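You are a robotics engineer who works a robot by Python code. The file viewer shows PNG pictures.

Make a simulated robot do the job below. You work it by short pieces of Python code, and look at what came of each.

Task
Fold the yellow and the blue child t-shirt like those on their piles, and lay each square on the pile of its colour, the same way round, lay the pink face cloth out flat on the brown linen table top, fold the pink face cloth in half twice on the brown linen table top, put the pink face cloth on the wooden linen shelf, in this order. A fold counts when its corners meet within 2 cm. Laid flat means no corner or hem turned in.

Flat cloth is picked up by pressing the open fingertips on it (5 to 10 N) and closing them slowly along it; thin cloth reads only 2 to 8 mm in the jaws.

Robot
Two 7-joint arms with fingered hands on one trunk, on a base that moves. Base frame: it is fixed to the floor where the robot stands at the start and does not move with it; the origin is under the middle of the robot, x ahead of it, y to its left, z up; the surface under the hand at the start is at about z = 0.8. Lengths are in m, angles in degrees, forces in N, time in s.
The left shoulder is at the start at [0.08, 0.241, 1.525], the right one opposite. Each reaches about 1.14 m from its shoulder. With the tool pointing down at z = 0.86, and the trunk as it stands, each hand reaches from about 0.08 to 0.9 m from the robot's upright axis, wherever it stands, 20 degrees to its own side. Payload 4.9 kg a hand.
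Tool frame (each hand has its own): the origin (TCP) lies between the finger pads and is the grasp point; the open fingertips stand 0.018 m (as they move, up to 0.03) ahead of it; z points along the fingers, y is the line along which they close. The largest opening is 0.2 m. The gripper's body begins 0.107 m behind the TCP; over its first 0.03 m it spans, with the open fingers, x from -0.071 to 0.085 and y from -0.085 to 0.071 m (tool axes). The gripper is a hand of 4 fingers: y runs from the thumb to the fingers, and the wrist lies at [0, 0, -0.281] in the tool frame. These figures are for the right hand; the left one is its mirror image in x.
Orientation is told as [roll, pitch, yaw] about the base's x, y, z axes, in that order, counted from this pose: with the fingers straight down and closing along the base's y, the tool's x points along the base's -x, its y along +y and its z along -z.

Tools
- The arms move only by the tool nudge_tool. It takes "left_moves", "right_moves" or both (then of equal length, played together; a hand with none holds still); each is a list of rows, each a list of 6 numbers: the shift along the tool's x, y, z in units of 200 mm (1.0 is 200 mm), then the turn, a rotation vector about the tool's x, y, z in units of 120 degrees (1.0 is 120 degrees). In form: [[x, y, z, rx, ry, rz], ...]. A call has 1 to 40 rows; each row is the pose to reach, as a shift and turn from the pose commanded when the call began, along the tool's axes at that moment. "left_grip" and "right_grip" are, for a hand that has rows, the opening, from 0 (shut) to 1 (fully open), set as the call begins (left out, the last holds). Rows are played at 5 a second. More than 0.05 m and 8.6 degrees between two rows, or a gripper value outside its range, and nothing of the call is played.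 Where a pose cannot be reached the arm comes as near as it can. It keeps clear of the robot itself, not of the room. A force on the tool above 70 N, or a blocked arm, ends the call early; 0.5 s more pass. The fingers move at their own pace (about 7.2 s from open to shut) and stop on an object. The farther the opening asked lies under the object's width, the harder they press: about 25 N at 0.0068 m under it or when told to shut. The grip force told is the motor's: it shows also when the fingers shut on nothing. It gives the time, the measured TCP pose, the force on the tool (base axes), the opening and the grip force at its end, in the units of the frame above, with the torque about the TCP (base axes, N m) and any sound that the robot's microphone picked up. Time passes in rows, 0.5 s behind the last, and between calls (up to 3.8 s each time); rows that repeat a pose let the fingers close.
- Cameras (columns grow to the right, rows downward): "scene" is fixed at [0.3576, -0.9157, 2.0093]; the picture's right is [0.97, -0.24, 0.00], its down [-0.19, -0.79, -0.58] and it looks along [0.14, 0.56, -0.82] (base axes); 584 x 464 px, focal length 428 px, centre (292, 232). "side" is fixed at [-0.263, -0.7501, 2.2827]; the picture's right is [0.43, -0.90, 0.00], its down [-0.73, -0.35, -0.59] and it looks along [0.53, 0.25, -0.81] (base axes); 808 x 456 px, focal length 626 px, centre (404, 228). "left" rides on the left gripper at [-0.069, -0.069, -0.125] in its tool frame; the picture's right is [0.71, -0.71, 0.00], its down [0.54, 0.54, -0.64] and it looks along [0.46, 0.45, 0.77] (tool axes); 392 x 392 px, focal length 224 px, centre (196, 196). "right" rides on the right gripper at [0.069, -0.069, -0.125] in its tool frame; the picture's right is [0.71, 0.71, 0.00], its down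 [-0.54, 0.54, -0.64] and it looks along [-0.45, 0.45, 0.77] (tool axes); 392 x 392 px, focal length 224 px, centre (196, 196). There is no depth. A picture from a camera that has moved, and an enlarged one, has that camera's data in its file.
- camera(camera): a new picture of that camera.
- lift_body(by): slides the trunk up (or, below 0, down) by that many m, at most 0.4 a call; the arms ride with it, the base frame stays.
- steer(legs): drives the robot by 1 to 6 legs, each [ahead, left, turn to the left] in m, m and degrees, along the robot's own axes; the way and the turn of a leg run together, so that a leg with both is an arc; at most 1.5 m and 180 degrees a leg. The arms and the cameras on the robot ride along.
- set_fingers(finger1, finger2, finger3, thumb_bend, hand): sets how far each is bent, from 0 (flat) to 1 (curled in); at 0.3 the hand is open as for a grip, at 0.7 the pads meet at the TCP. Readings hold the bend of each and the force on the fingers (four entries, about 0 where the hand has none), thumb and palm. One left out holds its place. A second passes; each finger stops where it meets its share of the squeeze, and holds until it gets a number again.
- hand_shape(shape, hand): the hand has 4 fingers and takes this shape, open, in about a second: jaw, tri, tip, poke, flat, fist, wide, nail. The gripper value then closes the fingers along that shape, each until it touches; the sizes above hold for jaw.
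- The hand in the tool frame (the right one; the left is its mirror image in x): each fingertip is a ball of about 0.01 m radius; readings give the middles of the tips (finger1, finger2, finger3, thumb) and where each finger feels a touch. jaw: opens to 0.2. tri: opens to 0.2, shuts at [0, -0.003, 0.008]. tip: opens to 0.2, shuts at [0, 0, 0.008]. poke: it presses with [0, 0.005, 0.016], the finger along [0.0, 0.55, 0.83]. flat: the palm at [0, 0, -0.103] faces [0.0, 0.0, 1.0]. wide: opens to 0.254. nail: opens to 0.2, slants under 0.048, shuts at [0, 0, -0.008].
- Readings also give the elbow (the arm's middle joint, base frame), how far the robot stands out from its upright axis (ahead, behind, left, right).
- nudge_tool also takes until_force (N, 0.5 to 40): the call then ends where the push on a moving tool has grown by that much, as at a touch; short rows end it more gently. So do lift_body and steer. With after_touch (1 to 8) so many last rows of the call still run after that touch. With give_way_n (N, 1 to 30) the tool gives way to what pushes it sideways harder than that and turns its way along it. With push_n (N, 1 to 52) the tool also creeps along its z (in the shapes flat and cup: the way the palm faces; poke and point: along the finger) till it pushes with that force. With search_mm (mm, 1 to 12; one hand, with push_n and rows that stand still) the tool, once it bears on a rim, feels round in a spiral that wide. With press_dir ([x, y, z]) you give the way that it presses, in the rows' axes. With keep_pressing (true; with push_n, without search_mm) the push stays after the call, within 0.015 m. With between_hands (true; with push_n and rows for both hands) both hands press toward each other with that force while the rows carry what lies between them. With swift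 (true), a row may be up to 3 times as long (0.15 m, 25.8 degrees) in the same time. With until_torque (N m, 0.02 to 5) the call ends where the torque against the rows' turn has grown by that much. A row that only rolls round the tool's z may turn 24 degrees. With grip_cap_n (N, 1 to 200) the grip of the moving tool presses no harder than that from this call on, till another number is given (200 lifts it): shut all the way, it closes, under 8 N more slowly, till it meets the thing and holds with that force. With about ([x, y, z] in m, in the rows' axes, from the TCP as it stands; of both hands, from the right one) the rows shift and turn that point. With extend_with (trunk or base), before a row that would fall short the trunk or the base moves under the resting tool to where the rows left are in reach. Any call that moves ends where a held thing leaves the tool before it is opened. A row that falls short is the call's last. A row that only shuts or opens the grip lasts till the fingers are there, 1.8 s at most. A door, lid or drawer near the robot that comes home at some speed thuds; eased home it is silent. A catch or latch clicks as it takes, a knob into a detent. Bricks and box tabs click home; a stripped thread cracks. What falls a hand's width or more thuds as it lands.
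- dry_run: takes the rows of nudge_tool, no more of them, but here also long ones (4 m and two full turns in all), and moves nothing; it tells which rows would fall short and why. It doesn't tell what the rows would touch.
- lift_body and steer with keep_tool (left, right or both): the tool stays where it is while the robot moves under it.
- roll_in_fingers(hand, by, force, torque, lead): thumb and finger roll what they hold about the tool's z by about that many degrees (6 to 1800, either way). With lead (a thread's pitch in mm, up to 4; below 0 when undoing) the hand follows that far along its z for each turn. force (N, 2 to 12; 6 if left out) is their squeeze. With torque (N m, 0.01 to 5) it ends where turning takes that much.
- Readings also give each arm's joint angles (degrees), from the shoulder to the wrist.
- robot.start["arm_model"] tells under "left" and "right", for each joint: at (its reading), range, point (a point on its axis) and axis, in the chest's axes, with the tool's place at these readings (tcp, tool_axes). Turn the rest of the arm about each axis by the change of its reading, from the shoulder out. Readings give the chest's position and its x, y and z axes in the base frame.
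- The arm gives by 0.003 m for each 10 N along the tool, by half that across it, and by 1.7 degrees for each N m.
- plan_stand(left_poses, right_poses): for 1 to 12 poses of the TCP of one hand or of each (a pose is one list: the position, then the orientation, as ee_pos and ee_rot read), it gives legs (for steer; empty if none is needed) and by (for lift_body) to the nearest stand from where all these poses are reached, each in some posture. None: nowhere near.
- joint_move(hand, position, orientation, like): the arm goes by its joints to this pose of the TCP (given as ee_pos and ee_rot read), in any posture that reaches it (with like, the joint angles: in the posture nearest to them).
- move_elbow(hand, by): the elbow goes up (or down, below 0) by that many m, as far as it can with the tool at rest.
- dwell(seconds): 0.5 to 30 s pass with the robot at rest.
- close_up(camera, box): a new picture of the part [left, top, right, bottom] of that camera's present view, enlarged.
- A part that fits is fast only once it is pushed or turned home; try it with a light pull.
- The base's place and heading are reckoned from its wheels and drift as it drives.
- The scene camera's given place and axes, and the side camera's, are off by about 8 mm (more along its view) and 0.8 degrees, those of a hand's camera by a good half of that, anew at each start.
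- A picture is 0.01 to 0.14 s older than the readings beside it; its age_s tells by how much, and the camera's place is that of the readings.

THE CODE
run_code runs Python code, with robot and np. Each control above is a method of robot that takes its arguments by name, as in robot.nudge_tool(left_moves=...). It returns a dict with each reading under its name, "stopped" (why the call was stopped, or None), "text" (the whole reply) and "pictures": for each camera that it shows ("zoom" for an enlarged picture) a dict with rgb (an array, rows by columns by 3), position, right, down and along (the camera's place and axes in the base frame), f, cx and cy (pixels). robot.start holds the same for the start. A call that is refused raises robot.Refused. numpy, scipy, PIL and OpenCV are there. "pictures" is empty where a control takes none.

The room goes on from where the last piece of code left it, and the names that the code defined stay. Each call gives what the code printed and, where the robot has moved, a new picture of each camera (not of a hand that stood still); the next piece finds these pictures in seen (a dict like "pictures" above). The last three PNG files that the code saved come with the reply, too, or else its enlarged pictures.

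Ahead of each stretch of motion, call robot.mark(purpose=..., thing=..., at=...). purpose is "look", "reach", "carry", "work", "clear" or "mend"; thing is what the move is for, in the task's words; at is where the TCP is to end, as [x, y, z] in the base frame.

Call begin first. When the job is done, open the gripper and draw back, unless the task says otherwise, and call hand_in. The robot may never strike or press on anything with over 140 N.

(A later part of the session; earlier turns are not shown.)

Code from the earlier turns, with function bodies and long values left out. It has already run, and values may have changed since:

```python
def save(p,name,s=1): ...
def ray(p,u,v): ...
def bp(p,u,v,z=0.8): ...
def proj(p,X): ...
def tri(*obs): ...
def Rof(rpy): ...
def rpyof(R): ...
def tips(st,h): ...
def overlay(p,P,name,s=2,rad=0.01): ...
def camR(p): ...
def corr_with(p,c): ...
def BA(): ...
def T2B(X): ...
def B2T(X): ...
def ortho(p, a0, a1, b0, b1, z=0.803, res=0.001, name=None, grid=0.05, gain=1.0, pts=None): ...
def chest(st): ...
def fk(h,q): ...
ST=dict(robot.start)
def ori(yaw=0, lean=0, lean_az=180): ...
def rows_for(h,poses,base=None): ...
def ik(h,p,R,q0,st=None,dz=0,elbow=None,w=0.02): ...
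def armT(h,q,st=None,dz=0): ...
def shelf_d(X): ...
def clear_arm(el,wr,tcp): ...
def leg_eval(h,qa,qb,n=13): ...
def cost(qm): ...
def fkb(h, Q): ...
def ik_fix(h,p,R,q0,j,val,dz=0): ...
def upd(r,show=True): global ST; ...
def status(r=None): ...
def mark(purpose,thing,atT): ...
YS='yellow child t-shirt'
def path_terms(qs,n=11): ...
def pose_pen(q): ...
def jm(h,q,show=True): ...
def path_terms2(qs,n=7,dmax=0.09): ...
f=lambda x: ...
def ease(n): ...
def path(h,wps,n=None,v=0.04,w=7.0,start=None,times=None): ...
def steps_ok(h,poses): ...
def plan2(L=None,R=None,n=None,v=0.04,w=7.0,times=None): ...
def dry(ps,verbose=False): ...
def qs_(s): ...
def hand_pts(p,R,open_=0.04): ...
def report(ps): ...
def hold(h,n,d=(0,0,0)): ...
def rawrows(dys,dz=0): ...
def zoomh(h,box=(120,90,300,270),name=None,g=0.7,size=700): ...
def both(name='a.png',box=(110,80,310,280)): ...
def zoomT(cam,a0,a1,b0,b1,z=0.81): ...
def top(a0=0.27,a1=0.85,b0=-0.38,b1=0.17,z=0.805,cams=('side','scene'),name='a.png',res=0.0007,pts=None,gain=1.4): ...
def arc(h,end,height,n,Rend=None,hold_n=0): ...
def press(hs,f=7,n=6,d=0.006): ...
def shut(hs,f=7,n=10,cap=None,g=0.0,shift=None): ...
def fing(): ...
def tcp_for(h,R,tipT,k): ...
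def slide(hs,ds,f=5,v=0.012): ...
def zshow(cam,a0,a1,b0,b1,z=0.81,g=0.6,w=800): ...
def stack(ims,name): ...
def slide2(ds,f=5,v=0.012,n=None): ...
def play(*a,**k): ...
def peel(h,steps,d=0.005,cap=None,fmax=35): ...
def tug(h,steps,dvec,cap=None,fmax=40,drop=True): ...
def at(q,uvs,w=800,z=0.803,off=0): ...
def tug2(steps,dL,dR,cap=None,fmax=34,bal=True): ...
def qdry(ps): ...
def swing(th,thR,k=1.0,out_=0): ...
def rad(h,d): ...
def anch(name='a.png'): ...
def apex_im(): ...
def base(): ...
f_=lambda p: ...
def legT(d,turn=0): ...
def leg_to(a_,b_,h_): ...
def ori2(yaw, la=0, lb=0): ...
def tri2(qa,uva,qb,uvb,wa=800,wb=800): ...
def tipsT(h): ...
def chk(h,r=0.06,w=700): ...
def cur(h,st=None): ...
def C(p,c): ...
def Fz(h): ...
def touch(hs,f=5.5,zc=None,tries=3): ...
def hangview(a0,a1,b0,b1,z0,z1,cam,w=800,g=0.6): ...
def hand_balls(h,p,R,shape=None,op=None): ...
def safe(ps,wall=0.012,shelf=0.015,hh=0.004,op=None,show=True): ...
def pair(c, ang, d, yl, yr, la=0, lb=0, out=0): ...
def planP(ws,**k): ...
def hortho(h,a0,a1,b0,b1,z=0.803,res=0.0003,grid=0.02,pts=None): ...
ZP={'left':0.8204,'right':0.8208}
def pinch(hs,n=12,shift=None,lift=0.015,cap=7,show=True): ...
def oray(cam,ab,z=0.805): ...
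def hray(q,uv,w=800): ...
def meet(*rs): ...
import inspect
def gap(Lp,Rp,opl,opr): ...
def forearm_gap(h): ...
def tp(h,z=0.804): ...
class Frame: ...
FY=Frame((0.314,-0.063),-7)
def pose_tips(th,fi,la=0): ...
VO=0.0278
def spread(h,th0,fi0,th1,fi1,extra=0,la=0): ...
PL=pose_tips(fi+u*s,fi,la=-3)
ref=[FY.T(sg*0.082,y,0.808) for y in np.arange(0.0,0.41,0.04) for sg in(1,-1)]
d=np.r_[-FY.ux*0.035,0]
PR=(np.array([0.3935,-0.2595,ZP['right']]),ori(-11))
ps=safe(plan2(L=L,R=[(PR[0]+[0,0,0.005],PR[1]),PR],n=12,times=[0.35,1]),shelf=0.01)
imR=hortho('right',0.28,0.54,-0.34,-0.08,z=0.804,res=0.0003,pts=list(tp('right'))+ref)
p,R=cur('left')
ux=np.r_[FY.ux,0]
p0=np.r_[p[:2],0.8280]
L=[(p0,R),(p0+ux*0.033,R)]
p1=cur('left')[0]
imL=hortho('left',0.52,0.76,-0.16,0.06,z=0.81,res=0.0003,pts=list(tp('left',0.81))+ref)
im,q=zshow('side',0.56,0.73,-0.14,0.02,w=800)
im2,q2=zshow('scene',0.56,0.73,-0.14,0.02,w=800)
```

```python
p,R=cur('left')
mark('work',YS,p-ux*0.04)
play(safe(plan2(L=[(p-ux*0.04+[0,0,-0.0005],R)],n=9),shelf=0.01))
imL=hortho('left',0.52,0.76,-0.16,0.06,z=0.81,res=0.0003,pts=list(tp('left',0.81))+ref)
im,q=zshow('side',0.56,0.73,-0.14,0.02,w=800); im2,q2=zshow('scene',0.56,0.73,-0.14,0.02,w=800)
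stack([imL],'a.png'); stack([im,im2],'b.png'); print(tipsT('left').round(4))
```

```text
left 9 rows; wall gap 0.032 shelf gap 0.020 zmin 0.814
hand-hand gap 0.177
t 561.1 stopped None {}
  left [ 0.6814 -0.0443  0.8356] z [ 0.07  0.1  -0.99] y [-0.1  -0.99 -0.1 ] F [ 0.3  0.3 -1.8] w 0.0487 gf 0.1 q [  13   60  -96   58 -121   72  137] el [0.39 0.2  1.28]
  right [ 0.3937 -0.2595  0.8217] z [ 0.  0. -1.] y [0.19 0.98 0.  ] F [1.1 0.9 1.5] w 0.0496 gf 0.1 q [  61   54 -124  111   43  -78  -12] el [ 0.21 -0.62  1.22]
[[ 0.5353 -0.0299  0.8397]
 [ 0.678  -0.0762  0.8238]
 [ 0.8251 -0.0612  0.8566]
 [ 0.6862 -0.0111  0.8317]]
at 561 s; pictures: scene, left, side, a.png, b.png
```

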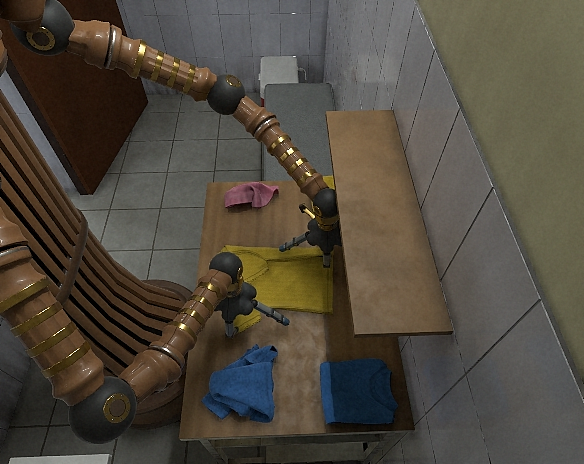

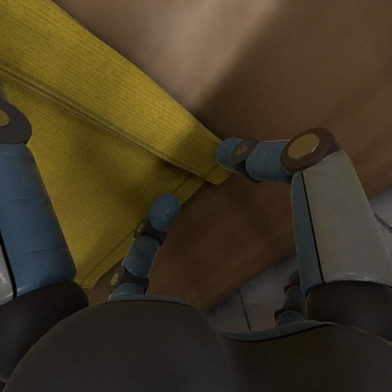

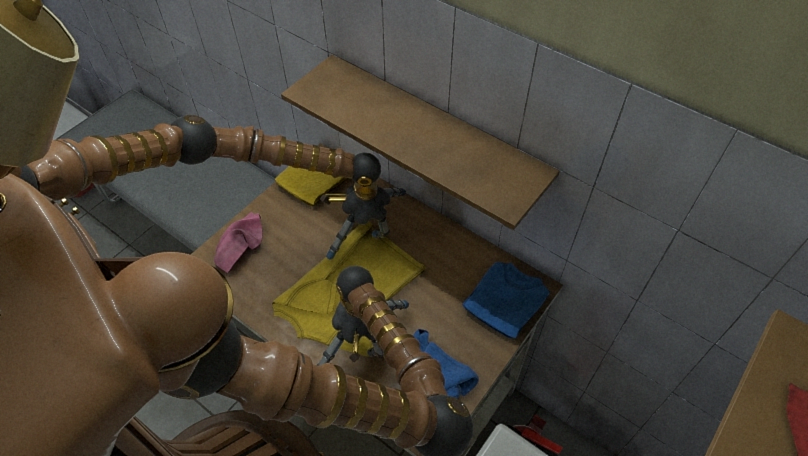

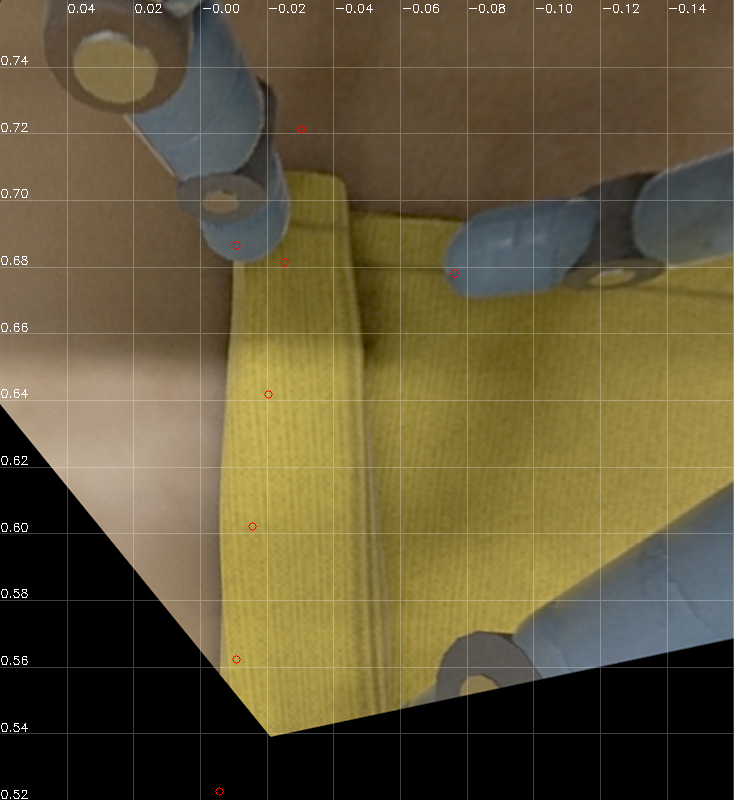

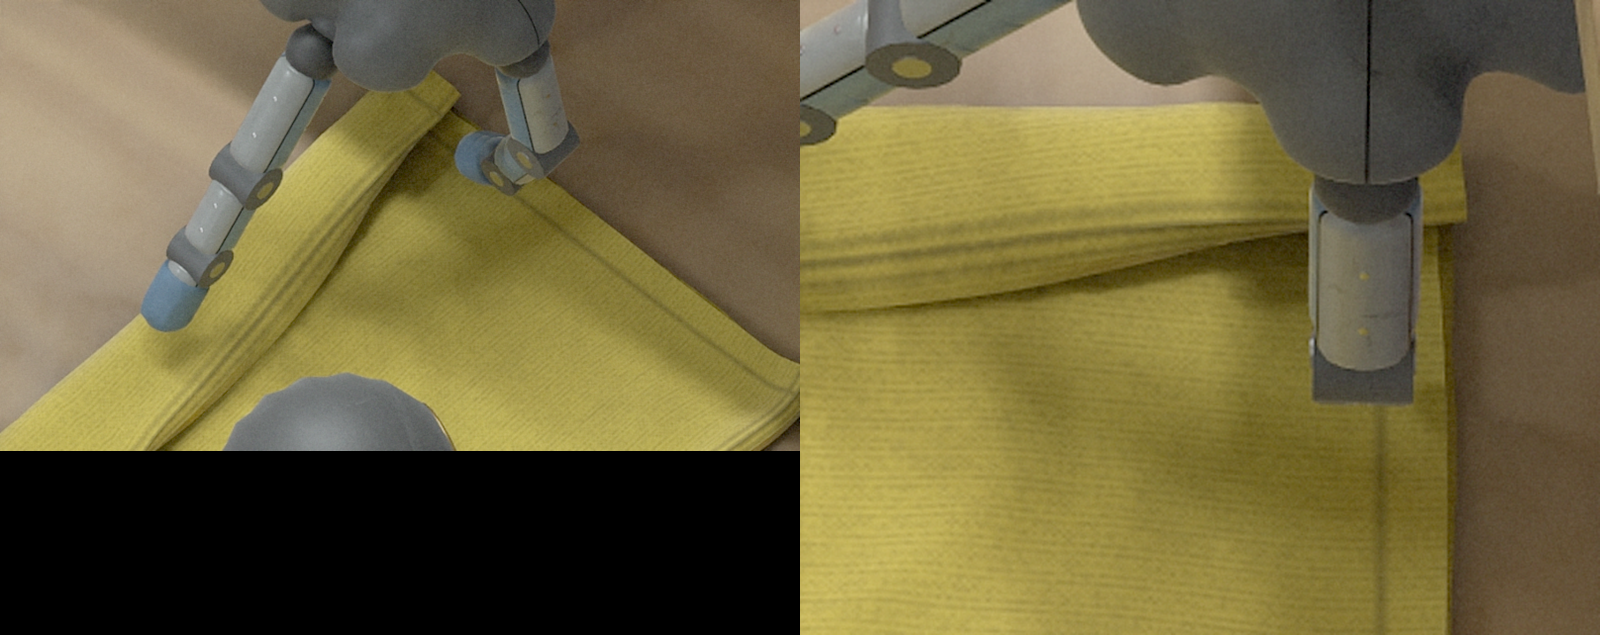

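```python
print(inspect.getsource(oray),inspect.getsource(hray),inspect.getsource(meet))
imh,qh=zoomh('left',(150,110,260,220),size=800)
stack([imh,im2],'a.png')
```

```text
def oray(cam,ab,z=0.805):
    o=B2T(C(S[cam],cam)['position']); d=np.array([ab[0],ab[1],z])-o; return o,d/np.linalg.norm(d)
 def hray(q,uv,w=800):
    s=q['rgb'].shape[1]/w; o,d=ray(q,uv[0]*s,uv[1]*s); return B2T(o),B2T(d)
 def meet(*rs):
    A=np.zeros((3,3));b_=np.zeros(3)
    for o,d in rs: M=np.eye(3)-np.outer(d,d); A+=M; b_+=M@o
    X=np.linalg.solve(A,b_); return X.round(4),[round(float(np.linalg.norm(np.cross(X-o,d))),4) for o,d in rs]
at 561 s; pictures: a.png
```

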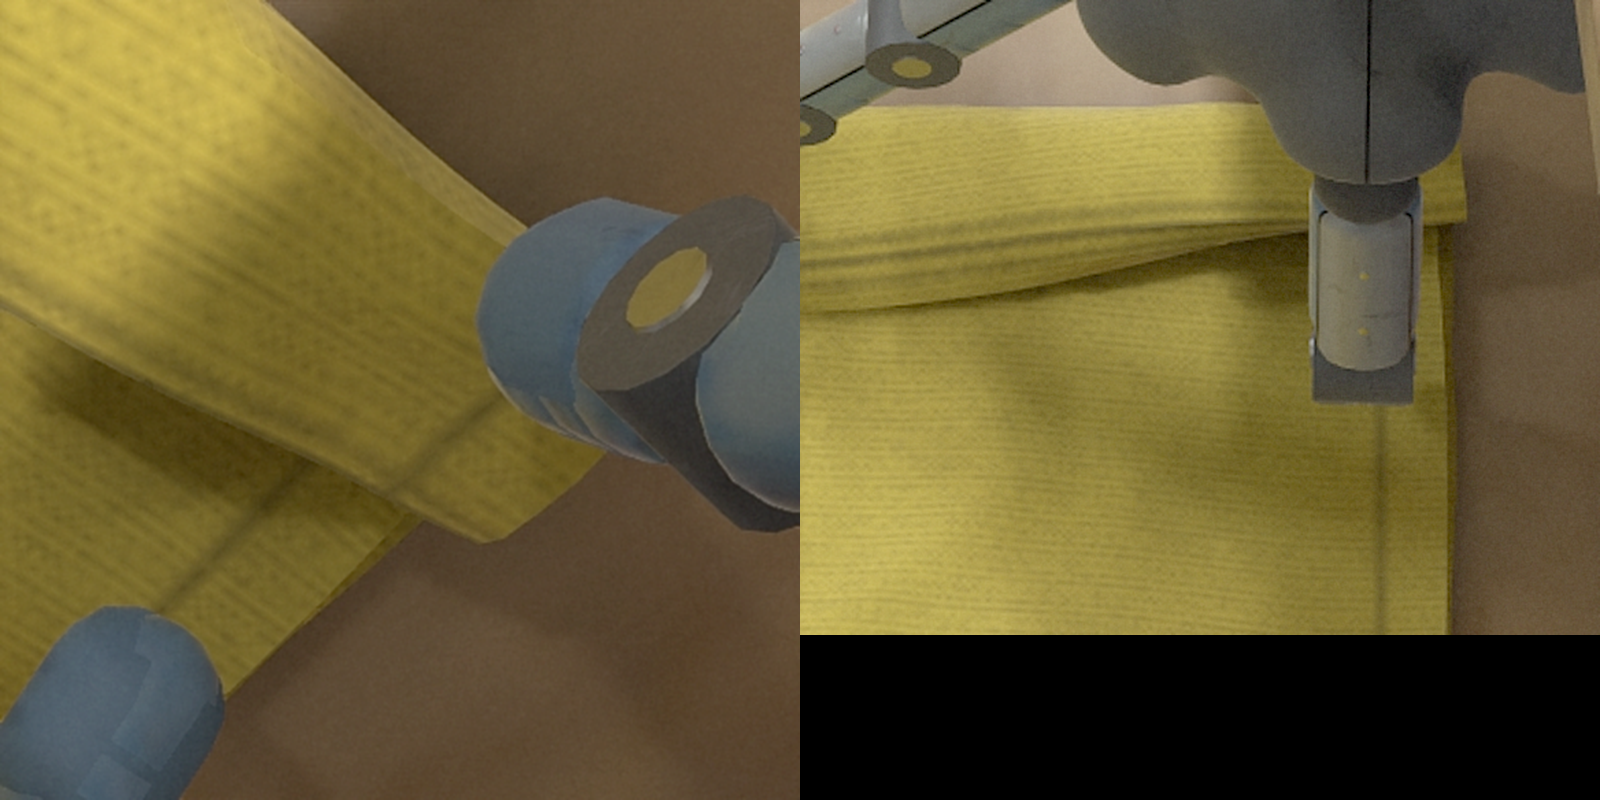

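```python
qh2=C(qh,'left')
im,q=zshow('side',0.56,0.73,-0.14,0.02,w=800); im2,q2=zshow('scene',0.56,0.73,-0.14,0.02,w=800)
print(meet(hray(qh2,(487,541)),hray(q2,(666,221)),hray(q,(459,97))))
print(meet(hray(qh2,(487,541)),hray(q2,(666,221))))
print(at(qh2,[(420,520),(230,692)],z=0.803), at(q2,[(650,240),(655,400)],z=0.803))
```

```text
(array([ 0.7064, -0.0402,  0.8134]), [0.003, 0.0024, 0.0011])
(array([ 0.7066, -0.0407,  0.8126]), [0.0026, 0.0026])
[[ 0.7006 -0.0476  0.803 ]
 [ 0.6975 -0.0829  0.803 ]] [[ 0.7062 -0.0378  0.803 ]
 [ 0.7034 -0.0809  0.803 ]]
at 561 s; pictures: 884_zoom.png, 885_zoom.png
```

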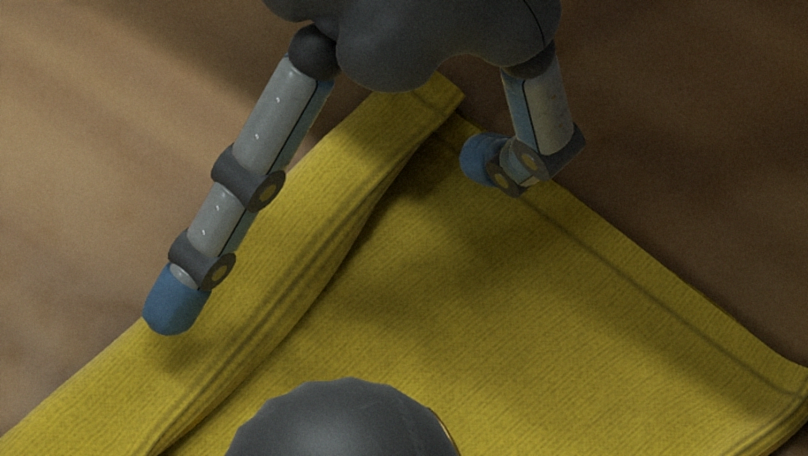

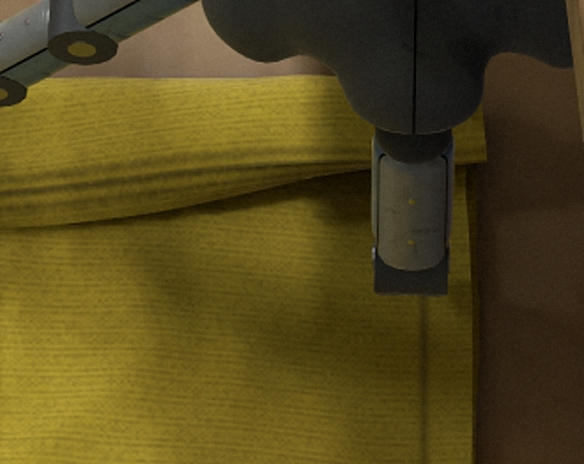

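```python
th0=np.array([0.684,0.0035,0.8175]); fi0=np.array([0.677,-0.0645,0.8135])
P0=pose_tips(th0,fi0,la=-2)
mark('work',YS,P0[0])
play(safe(plan2(L=[(P0[0]+[0,0,0.005],P0[1]),P0],n=5),shelf=0.01))
print(tipsT('left').round(4),forearm_gap('left'))
ps=[]
for i in range(11):
    s=max(0.02,0.0687-VO*0.2*(i+1)); k=np.clip((0.055-s)/0.03,0,1)
    th=th0+[0,-0.003*k,0.004*k]; zf=0.8135+0.008*k
    u=np.array([-0.1,-0.995,0]); fi=th+u*s; fi[2]=zf
    ps.append(pose_tips(th,fi,la=-2))
print(steps_ok('left',ps))
play({'left':ps},lg=0,grip_cap_n=7)
fing()
imh,qh=zoomh('left',(120,90,280,250),size=800)
im,q=zshow('side',0.56,0.73,-0.14,0.02,w=800); im2,q2=zshow('scene',0.56,0.73,-0.14,0.02,w=800)
stack([imh],'a.png'); stack([im,im2],'b.png')
```

```text
left 5 rows; wall gap 0.037 shelf gap 0.021 zmin 0.803
hand-hand gap 0.179
t 562.3 stopped None {}
  left [ 0.6801 -0.0305  0.8234] z [ 0.04  0.06 -1.  ] y [-0.1  -0.99 -0.06] F [-0.7 -0.4  0. ] w 0.0487 gf 0.0 q [  14   59  -96   56 -119   70  133] el [0.38 0.21 1.27]
  right [ 0.3937 -0.2596  0.8217] z [ 0.  0. -1.] y [0.19 0.98 0.  ] F [1.1 0.9 1.6] w 0.0496 gf 0.0 q [  61   54 -124  111   43  -78  -12] el [ 0.21 -0.62  1.22]
[[ 0.5342 -0.0159  0.8311]
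 [ 0.6764 -0.063   0.813 ]
 [ 0.8244 -0.0467  0.8409]
 [ 0.6848  0.0024  0.818 ]] 0.024
(np.float64(0.0027314508743673245), np.float64(1.2260067658776168))
t 565.0 stopped None {}
  left [ 0.6827 -0.009   0.8301] z [ 0.04 -0.   -1.  ] y [-0.1 -1.  -0. ] F [ 0.1  0.6 -0.3] w 0.0 gf 6.7 q [  19   59  -95   60 -118   69  131] el [0.37 0.24 1.27]
  right [ 0.3936 -0.2596  0.8212] z [ 0.  0. -1.] y [0.19 0.98 0.  ] F [0.9 0.9 1.8] w 0.0497 gf 0.1 q [  61   54 -124  110   43  -78  -12] el [ 0.21 -0.62  1.22]
  left ff [0.0, 0.1, 0.1, 0.0, 0.0, 0.1] tips [[-146, 0, -12], [0, 7, 12], [144, 0, -12], [0, -6, 11]]
  right ff [0.0, 0.0, 0.0, 0.1, 0.0, 0.1] tips [[146, 0, -13], [0, 35, 8], [-146, 0, -14], [-1, -34, 8]]
at 565 s; pictures: scene, left, side, a.png, b.png
```

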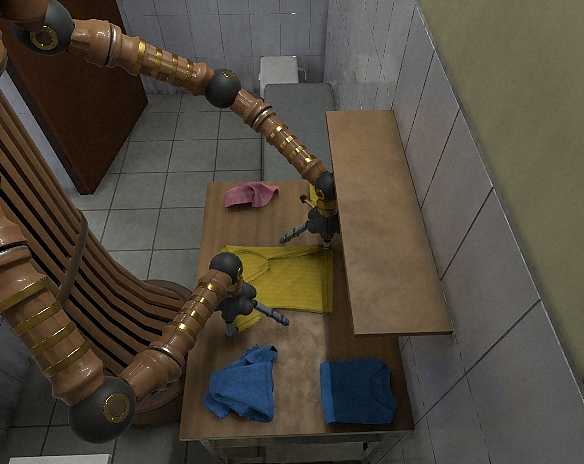

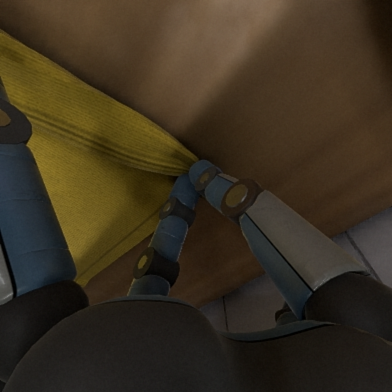

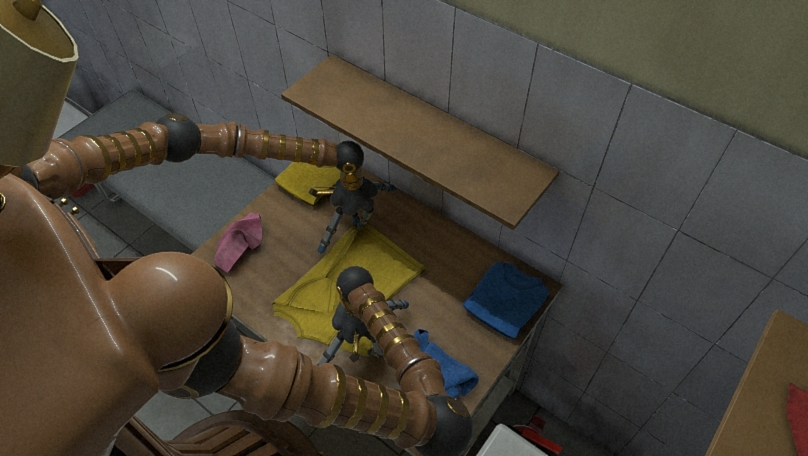

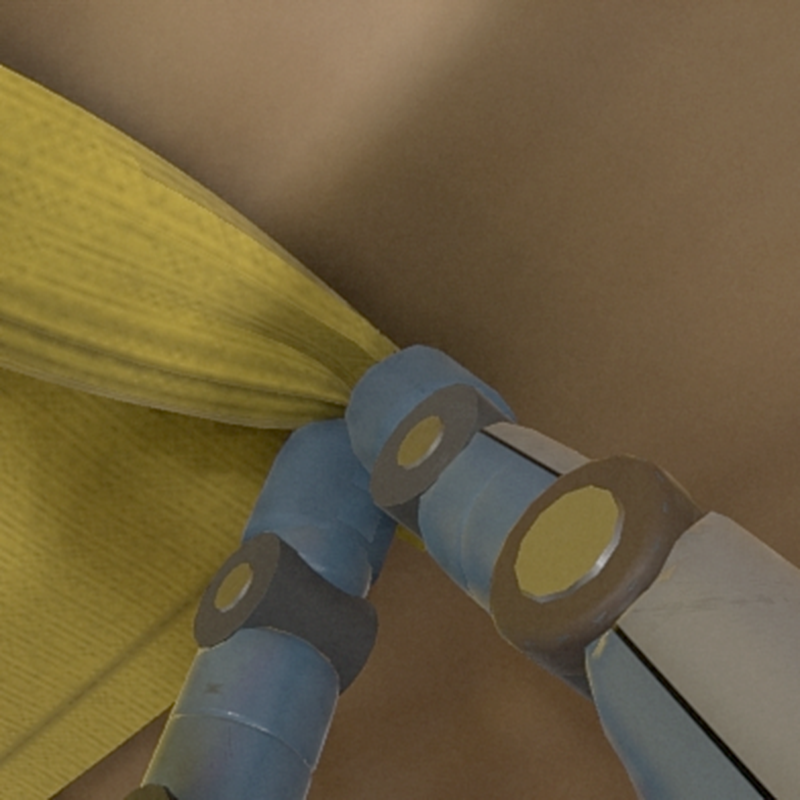

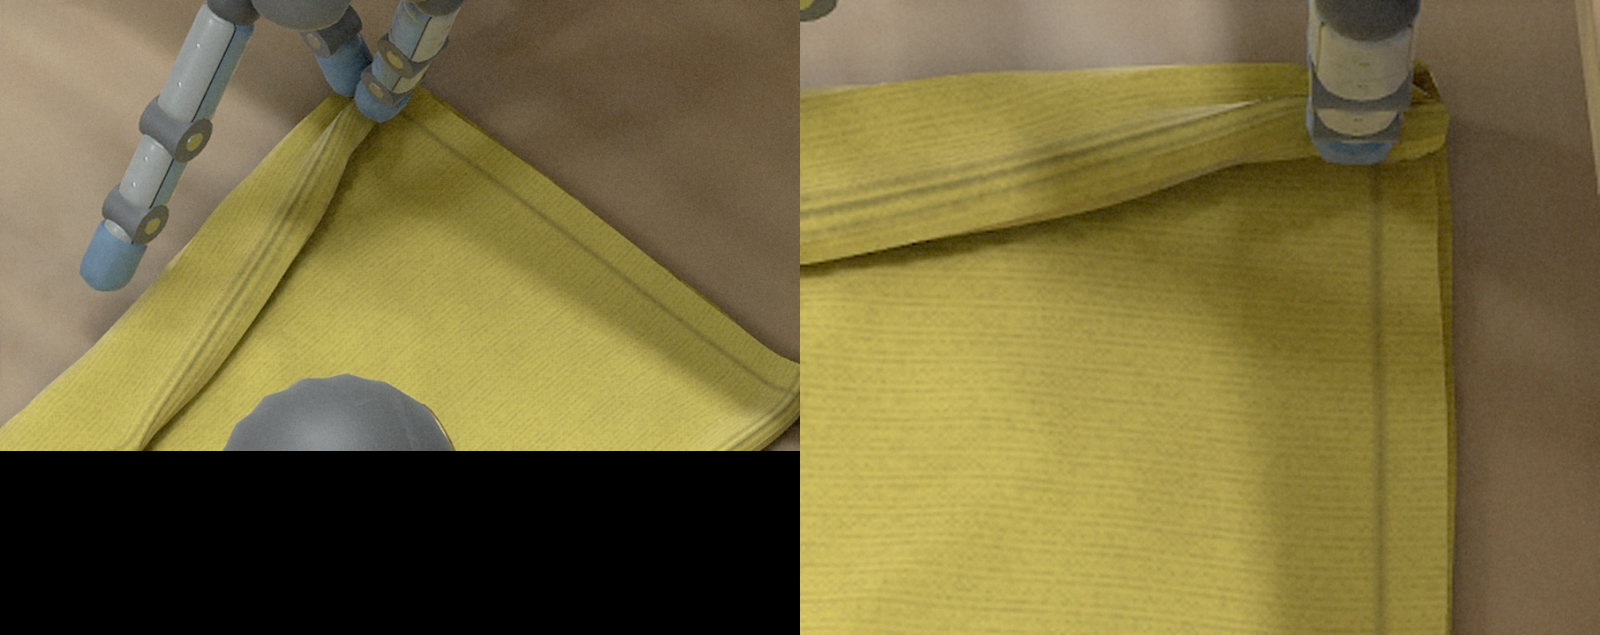

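```python
p,R=cur('left')
mark('work',YS,p-ux*0.045+[0,0,0.003])
L=[(p-ux*0.012+[-0.002,0,0.012],R),(p-ux*0.033+[-0.002,0,0.012],R),(p-ux*0.048+[0,0,0.003],R)]
play(safe(plan2(L=L,n=9),shelf=0.01))
imh,qh=zoomh('left',(120,90,280,250),size=733)
imL=hortho('left',0.52,0.76,-0.16,0.06,z=0.81,res=0.0003,pts=list(tp('left',0.81))+ref)
im,q=zshow('side',0.56,0.73,-0.14,0.02,w=800); im2,q2=zshow('scene',0.56,0.73,-0.14,0.02,w=800)
stack([imh,imL],'a.png'); stack([im,im2],'b.png')
```

```text
left 9 rows; wall gap 0.036 shelf gap 0.012 zmin 0.815
hand-hand gap 0.165
t 567.3 stopped None {}
  left [ 0.6772 -0.0569  0.8328] z [ 0.04 -0.   -1.  ] y [-0.1 -1.  -0. ] F [ 0.5  0.5 -0.3] w 0.0 gf 3.4 q [  14   59  -94   58 -118   69  134] el [0.38 0.2  1.27]
  right [ 0.3936 -0.2599  0.821 ] z [ 0.  0. -1.] y [0.19 0.98 0.  ] F [0.8 0.9 1. ] w 0.0458 gf 0.0 q [  61   54 -124  110   43  -78  -12] el [ 0.21 -0.62  1.22]
at 568 s; pictures: scene, right, left, side, a.png, b.png
```

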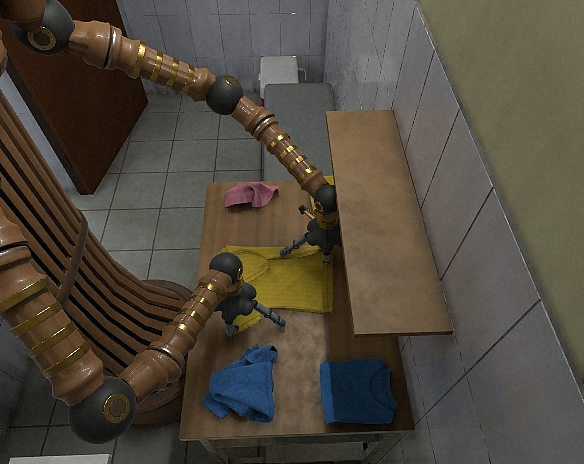

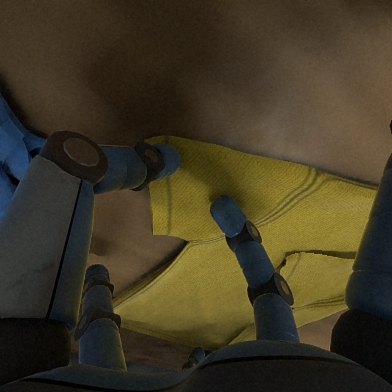

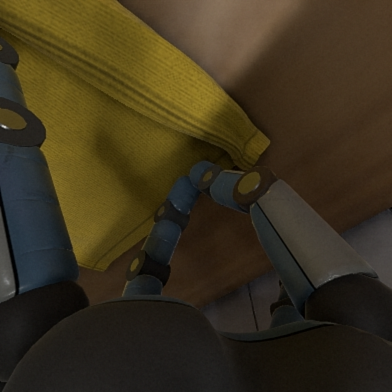

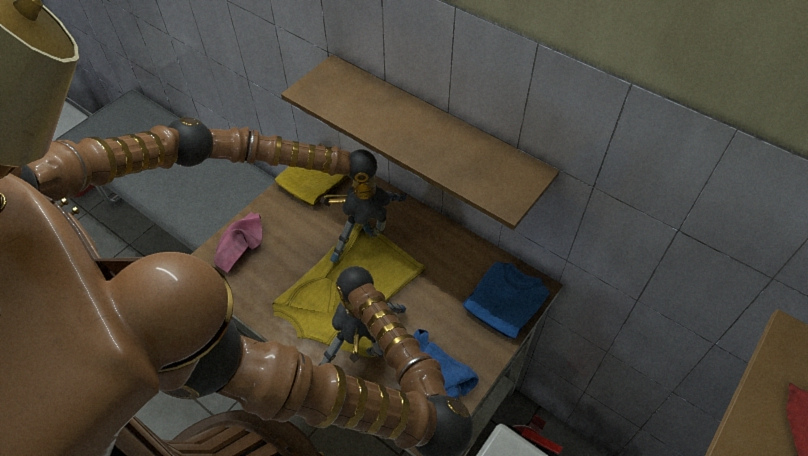

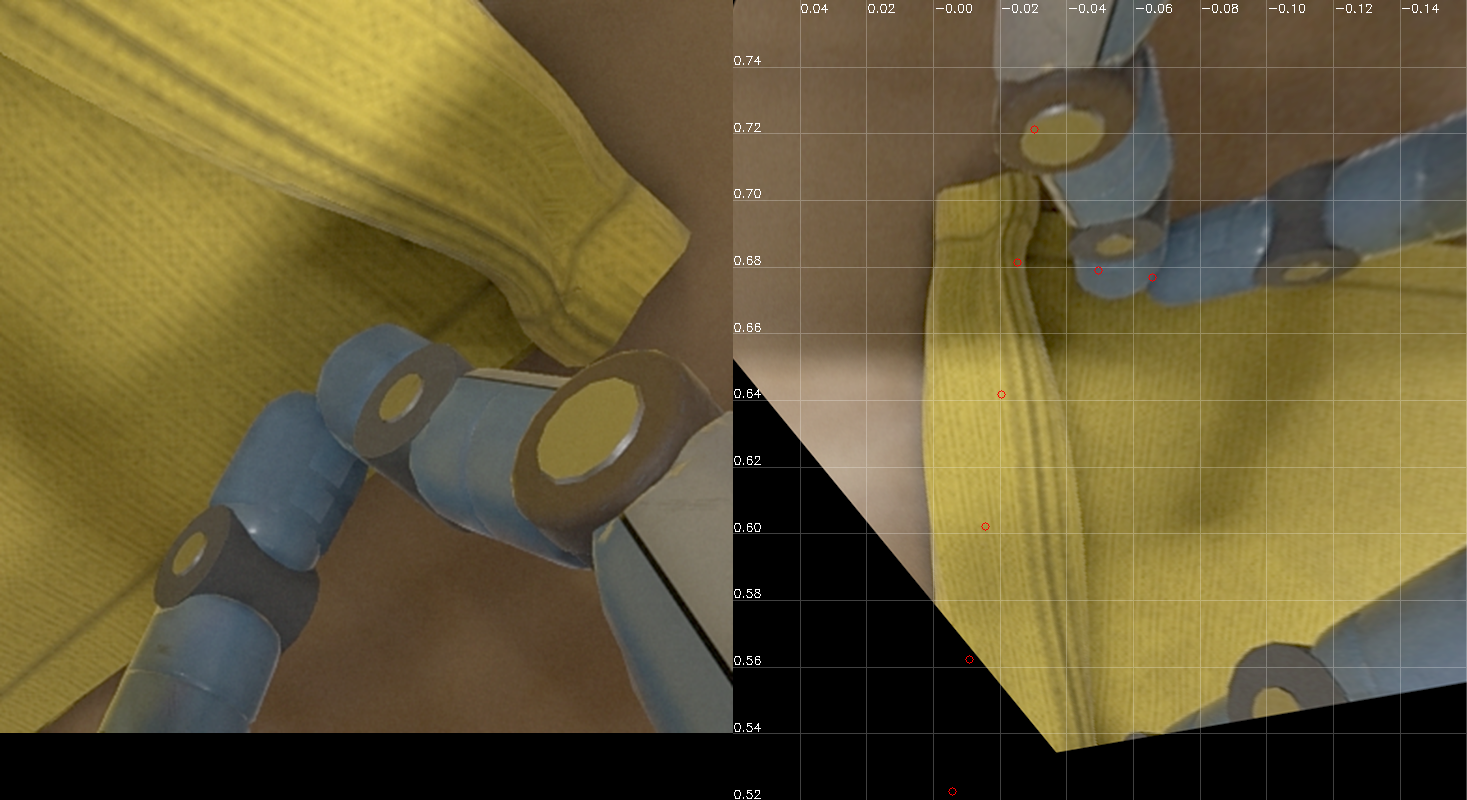

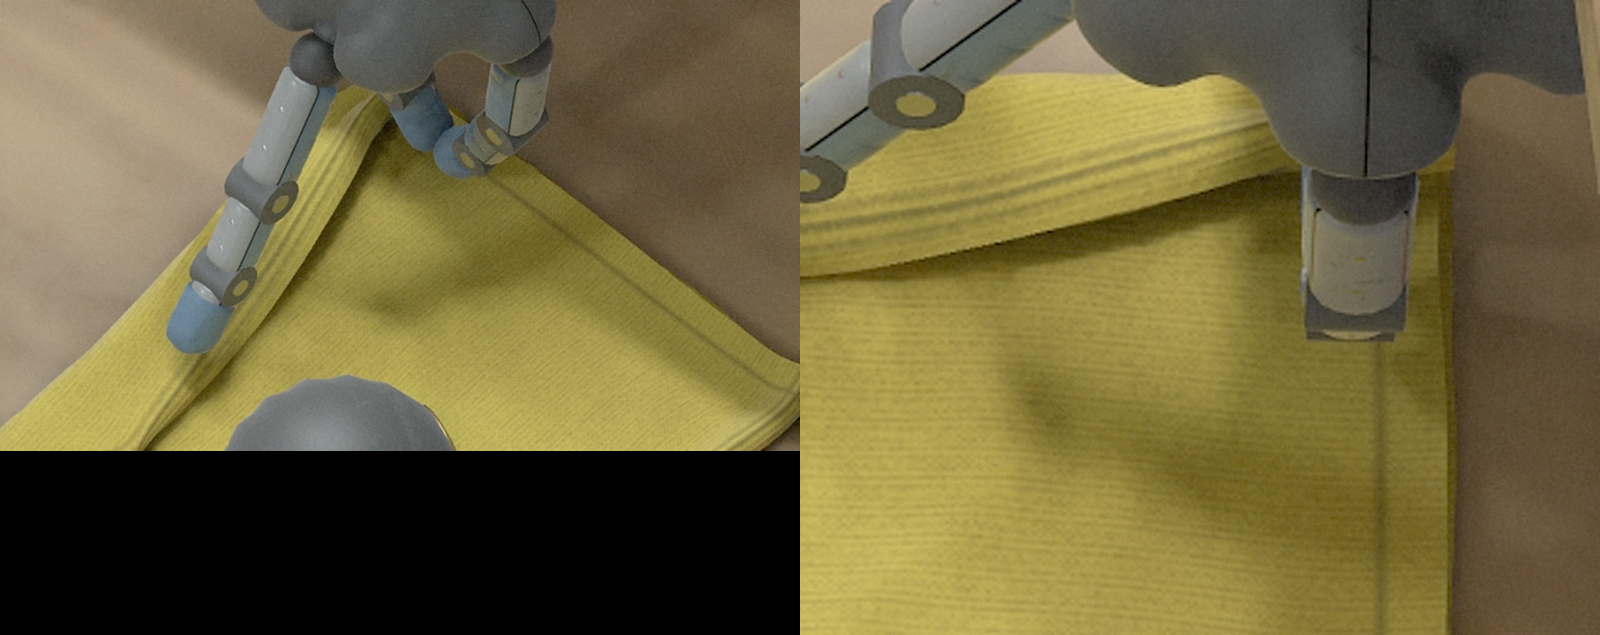

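```python
fing()
print([ (k,ST[k]) for k in ST if 'bend' in k or 'shape' in k or 'cap' in k])
r=robot.camera(camera='right')
print(r['text'][:1500])
```

```text
left ff [0.0, 0.0, 0.1, 0.1, 0.0, 0.0] tips [[-142, 0, -9], [0, 9, 10], [142, 0, -9], [1, -7, 9]]
  right ff [0.1, 0.0, 0.1, 0.0, 0.0, 0.0] tips [[135, 0, -4], [1, 27, 5], [-134, 0, -3], [0, -28, 6]]
[('left_shape', 'tip'), ('left_bend', [0.0, 0.69, 0.0, 0.7]), ('right_shape', 'tip'), ('right_bend', [0.13, 0.65, 0.13, 0.61])]
taken
at 568 s; pictures: none, as the robot has not moved
```

```python
print(ST['text'][:3500])
```

```text
t: 0.0
left_ee_pos: [0.588, 0.0269, 1.4134]
left_ee_rot: [0.0, 0.0, 0.0]
left_wrist_force: [0.0, 0.0, 0.0]
left_moment: [0.0, 0.0, 0.0]
left_gripper_width: 0.1999
left_finger_force: 0.2
left_shape: jaw
left_bend: [0.3, 0.3, 0.3, 0.3]
left_finger forces: [0.0, 0.0, 0.0, 0.0, 0.0, 0.0]
left_fingertips: [[-0.1095, -0.0003, 0.0071], [0.0004, 0.1104, 0.0081], [0.109, -0.0008, 0.0086], [0.0, -0.1103, 0.0077]]
left_joint angles: [29.3, 99.9, -75.3, 108.4, -76.0, 100.5, -8.3]
left_elbow: [0.482, 0.42, 1.6119]
right_ee_pos: [0.5422, -0.4062, 1.4548]
right_ee_rot: [0.0, 0.0, 0.0]
right_wrist_force: [0.0, 0.0, 0.0]
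right_moment: [0.0, 0.0, 0.0]
right_gripper_width: 0.1999
right_finger_force: 0.1
right_shape: jaw
right_bend: [0.3, 0.3, 0.3, 0.3]
right_finger forces: [0.0, 0.0, 0.0, 0.1, 0.0, 0.0]
right_fingertips: [[0.1092, 0.0002, 0.008], [-0.0005, 0.1088, 0.0077], [-0.1092, 0.0002, 0.0084], [-0.0008, -0.1099, 0.0082]]
right_joint angles: [-37.7, 105.4, 71.4, 115.7, 68.0, 99.2, 7.7]
right_elbow: [0.442, -0.011, 1.656]
trunk travel left (down, up): [-0.542, 0.298]
robot x, y, heading: [-0.0007, -0.0019, 0.0]
stands out: [0.71, 0.3, 0.49, 0.53]
chest position: [0.0075, 0.0006, 1.5244]
chest axes: [[1.0, 0.0, -0.0049], [0.0, 1.0, -0.0004], [0.0049, 0.0004, 1.0]]
at 568 s; pictures: none, as the robot has not moved
```

```python
r=upd(robot.dwell(seconds=0.5)); print(r['text'][:2500]); fing()
imR=hortho('right',0.28,0.54,-0.34,-0.08,z=0.804,res=0.0003,pts=list(tp('right'))+ref)
stack([imR],'a.png')
```

```text
t 568.3 stopped None {}
  left [ 0.6772 -0.0567  0.8328] z [ 0.04 -0.   -1.  ] y [-0.1 -1.  -0. ] F [ 0.5  0.5 -0.4] w 0.0 gf 3.3 q [  14   59  -94   58 -118   69  134] el [0.38 0.2  1.27]
  right [ 0.3936 -0.2598  0.8213] z [ 0.  0. -1.] y [0.19 0.98 0.  ] F [0.9 1.  1.7] w 0.0497 gf 0.1 q [  61   54 -124  110   43  -78  -12] el [ 0.21 -0.62  1.22]
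t: 568.3
left_ee_pos: [0.6504, -0.2004, 0.8328]
left_ee_rot: [-0.1, 2.2, 162.6]
left_wrist_force: [0.6, 0.4, -0.4]
left_mean force: [0.58, 0.35, -0.28]
left_moment: [-0.02, 0.2, 0.19]
left_gripper_width: 0.0
left_finger_force: 3.3
left_shape: tip
left_bend: [0.12, 0.7, 0.12, 0.7]
left_finger forces: [0.0, 0.1, 0.0, 0.0, 0.0, 0.1]
left_fingertips: [[-0.1335, -0.0006, -0.003], [-0.0002, 0.0096, 0.009], [0.1337, 0.0001, -0.003], [0.0001, -0.0066, 0.0078]]
left_joint angles: [14.3, 58.7, -94.0, 57.9, -117.5, 69.2, 134.1]
left_elbow: [0.415, 0.122, 1.269]
right_ee_pos: [0.331, -0.3407, 0.8213]
right_ee_rot: [0.1, 0.0, -22.9]
right_wrist_force: [1.1, 0.8, 1.7]
right_mean force: [1.06, 0.88, 1.95]
right_moment: [0.02, 0.36, -0.25]
right_gripper_width: 0.0497
right_finger_force: 0.1
right_shape: tip
right_bend: [0.0, 0.6, 0.0, 0.6]
right_finger forces: [0.0, 0.0, 0.0, 0.0, 0.0, 0.1]
right_fingertips: [[0.1456, 0.0, -0.0127], [0.0002, 0.0341, 0.0073], [-0.1463, -0.0001, -0.0129], [0.0, -0.0338, 0.008]]
right_joint angles: [60.6, 53.9, -123.7, 110.5, 43.3, -77.5, -12.3]
right_elbow: [0.074, -0.647, 1.222]
trunk travel left (down, up): [-0.521, 0.319]
robot x, y, heading: [-0.0906, -0.0706, -11.5]
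stands out: [0.9, 0.3, 0.37, 0.61]
chest position: [-0.0876, -0.0761, 1.5035]
chest axes: [[0.9791, -0.2035, -0.0045], [0.2035, 0.9791, 0.0009], [0.0042, -0.0018, 1.0]]
stops so far: 1
  left ff [0.0, 0.1, 0.0, 0.0, 0.0, 0.1] tips [[-134, -1, -3], [0, 10, 9], [134, 0, -3], [0, -7, 8]]
  right ff [0.0, 0.0, 0.0, 0.0, 0.0, 0.1] tips [[146, 0, -13], [0, 34, 7], [-146, 0, -13], [0, -34, 8]]
at 568 s; pictures: scene, right, side, a.png
```

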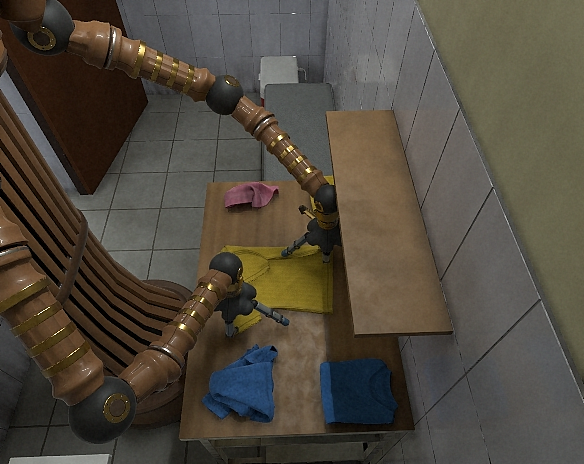

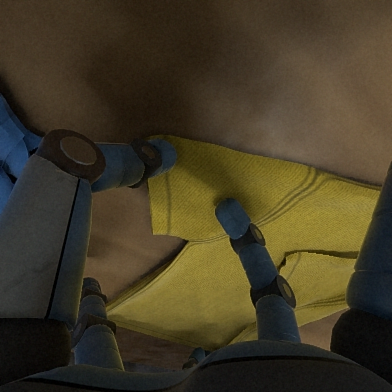

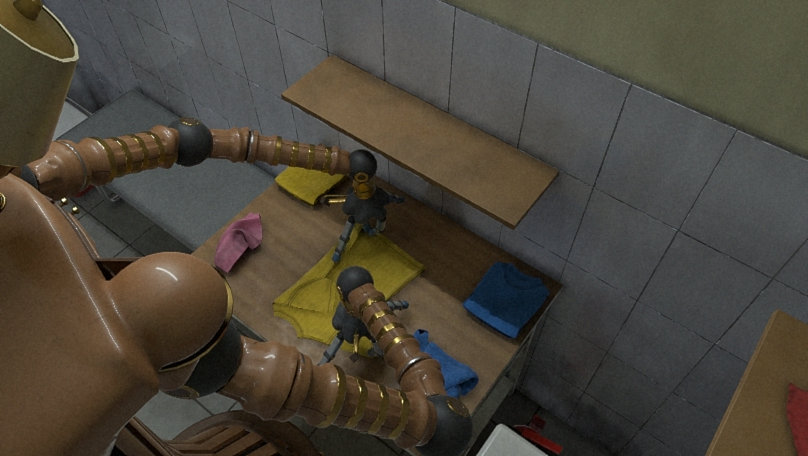

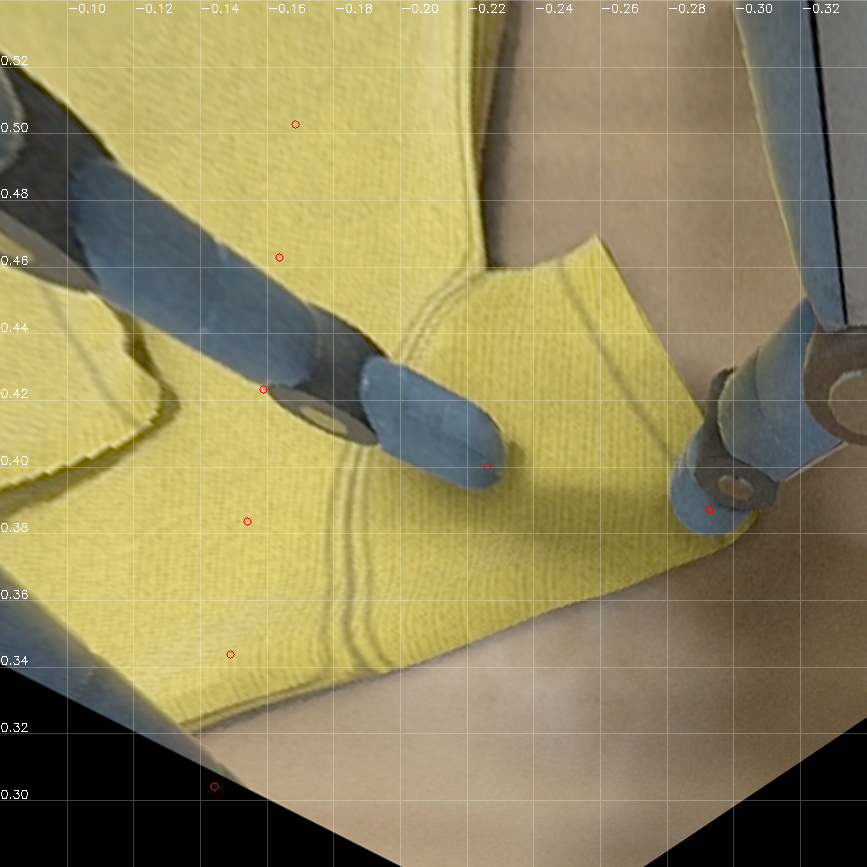

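```python
p,R=cur('left')
th0=np.array([0.662,0.0165,0.8130]); fi0=np.array([0.655,-0.0505,0.8142])
P0=pose_tips(th0,fi0,la=-1)
mark('mend',YS,P0[0])
L=[(p+[-0.006,0.008,0.010],R),(P0[0]+[0,0,0.024],P0[1]),(P0[0]+[0,0,0.018],P0[1]),P0]
play(safe(plan2(L=L,n=13,times=[0.2,0.5,0.65,1]),shelf=0.008,op=0.047),lg=0.237)
print(tipsT('left').round(4),forearm_gap('left'))
imL=hortho('left',0.52,0.76,-0.16,0.06,z=0.81,res=0.0003,pts=list(tp('left',0.81))+ref)
stack([imL],'a.png')
```

```text
left 13 rows; wall gap 0.042 shelf gap 0.012 zmin 0.803
hand-hand gap 0.165
t 571.3 stopped None {}
  left [ 0.6579 -0.017   0.8221] z [ 0.01 -0.02 -1.  ] y [-0.1  -0.99  0.02] F [-1.1  1.   0.3] w 0.0476 gf 0.1 q [  21   57  -96   63 -117   70  132] el [0.37 0.25 1.26]
  right [ 0.3936 -0.2596  0.8213] z [ 0.  0. -1.] y [0.19 0.98 0.  ] F [0.9 0.8 1.8] w 0.0486 gf 0.1 q [  61   54 -124  110   43  -78  -12] el [ 0.21 -0.62  1.22]
[[ 0.5136 -0.0014  0.8323]
 [ 0.6543 -0.0502  0.8156]
 [ 0.8032 -0.0317  0.8367]
 [ 0.6616  0.0163  0.8137]] 0.032
at 571 s; pictures: scene, left, side, a.png
```

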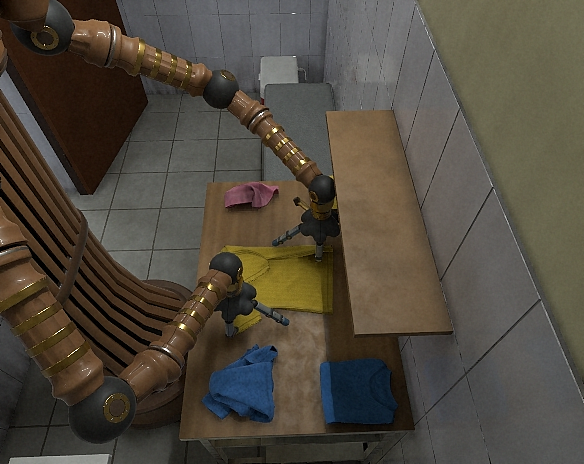

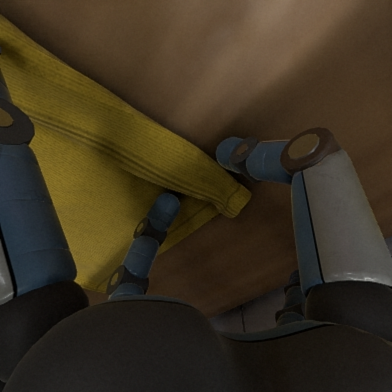

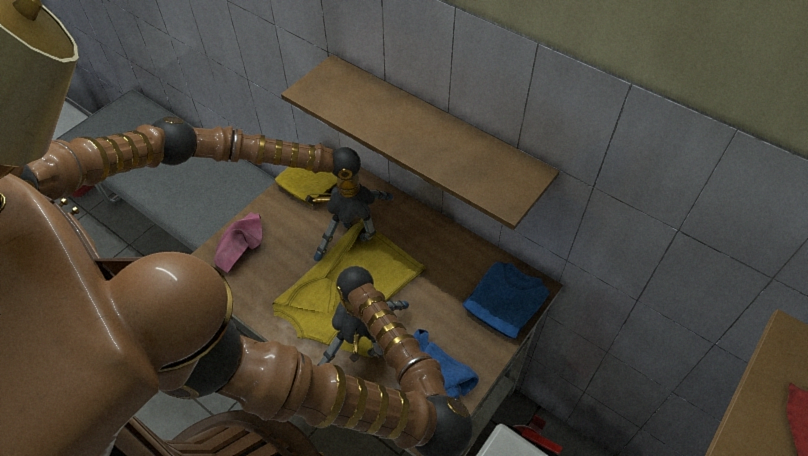

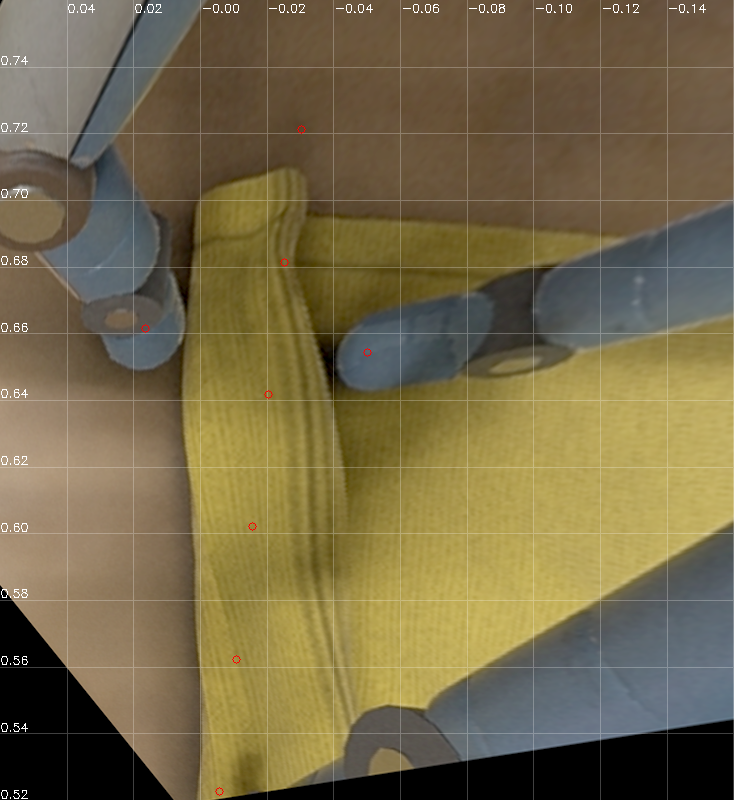

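```python
p,R=cur('left')
play({'left':[(p+[0,0,-0.001],R)]*11},lg=0,grip_cap_n=7); fing()
play({'left':hold('left',3,(0,-0.003,0.013))})
imh,qh=zoomh('left',(120,90,280,250),size=733)
im,q=zshow('side',0.56,0.73,-0.14,0.02,w=800); im2,q2=zshow('scene',0.56,0.73,-0.14,0.02,w=800)
stack([imh],'a.png'); stack([im,im2],'b.png')
```

```text
t 575.8 stopped None {}
  left [ 0.6586 -0.0184  0.8234] z [ 0.01 -0.03 -1.  ] y [-0.1  -0.99  0.02] F [-2.2 -0.9  6. ] w 0.0 gf 6.9 q [  21   57  -96   62 -117   69  132] el [0.37 0.25 1.26]
  right [ 0.3934 -0.2599  0.8213] z [ 0.  0. -1.] y [0.19 0.98 0.  ] F [1.  1.  1.7] w 0.0488 gf 0.2 q [  61   54 -124  110   43  -78  -12] el [ 0.21 -0.62  1.22]
  left ff [0.0, 0.0, 0.0, 0.0, 0.0, 0.0] tips [[-117, 0, 6], [0, 10, 12], [115, 0, 7], [0, -12, 11]]
  right ff [0.0, 0.0, 0.0, 0.1, 0.0, 0.1] tips [[146, 0, -13], [0, 34, 7], [-146, 0, -13], [0, -33, 8]]
t 576.9 stopped None {}
  left [ 0.6578 -0.0201  0.834 ] z [ 0.01 -0.02 -1.  ] y [-0.1  -0.99  0.02] F [ 0.5  0.1 -1.6] w 0.0 gf 6.8 q [  21   58  -96   64 -117   70  133] el [0.37 0.25 1.26]
  right [ 0.3936 -0.2597  0.8213] z [ 0.  0. -1.] y [0.19 0.98 0.  ] F [0.8 0.9 1.6] w 0.049 gf 0.1 q [  61   54 -124  110   43  -78  -12] el [ 0.21 -0.62  1.22]
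at 577 s; pictures: scene, left, side, a.png, b.png
```

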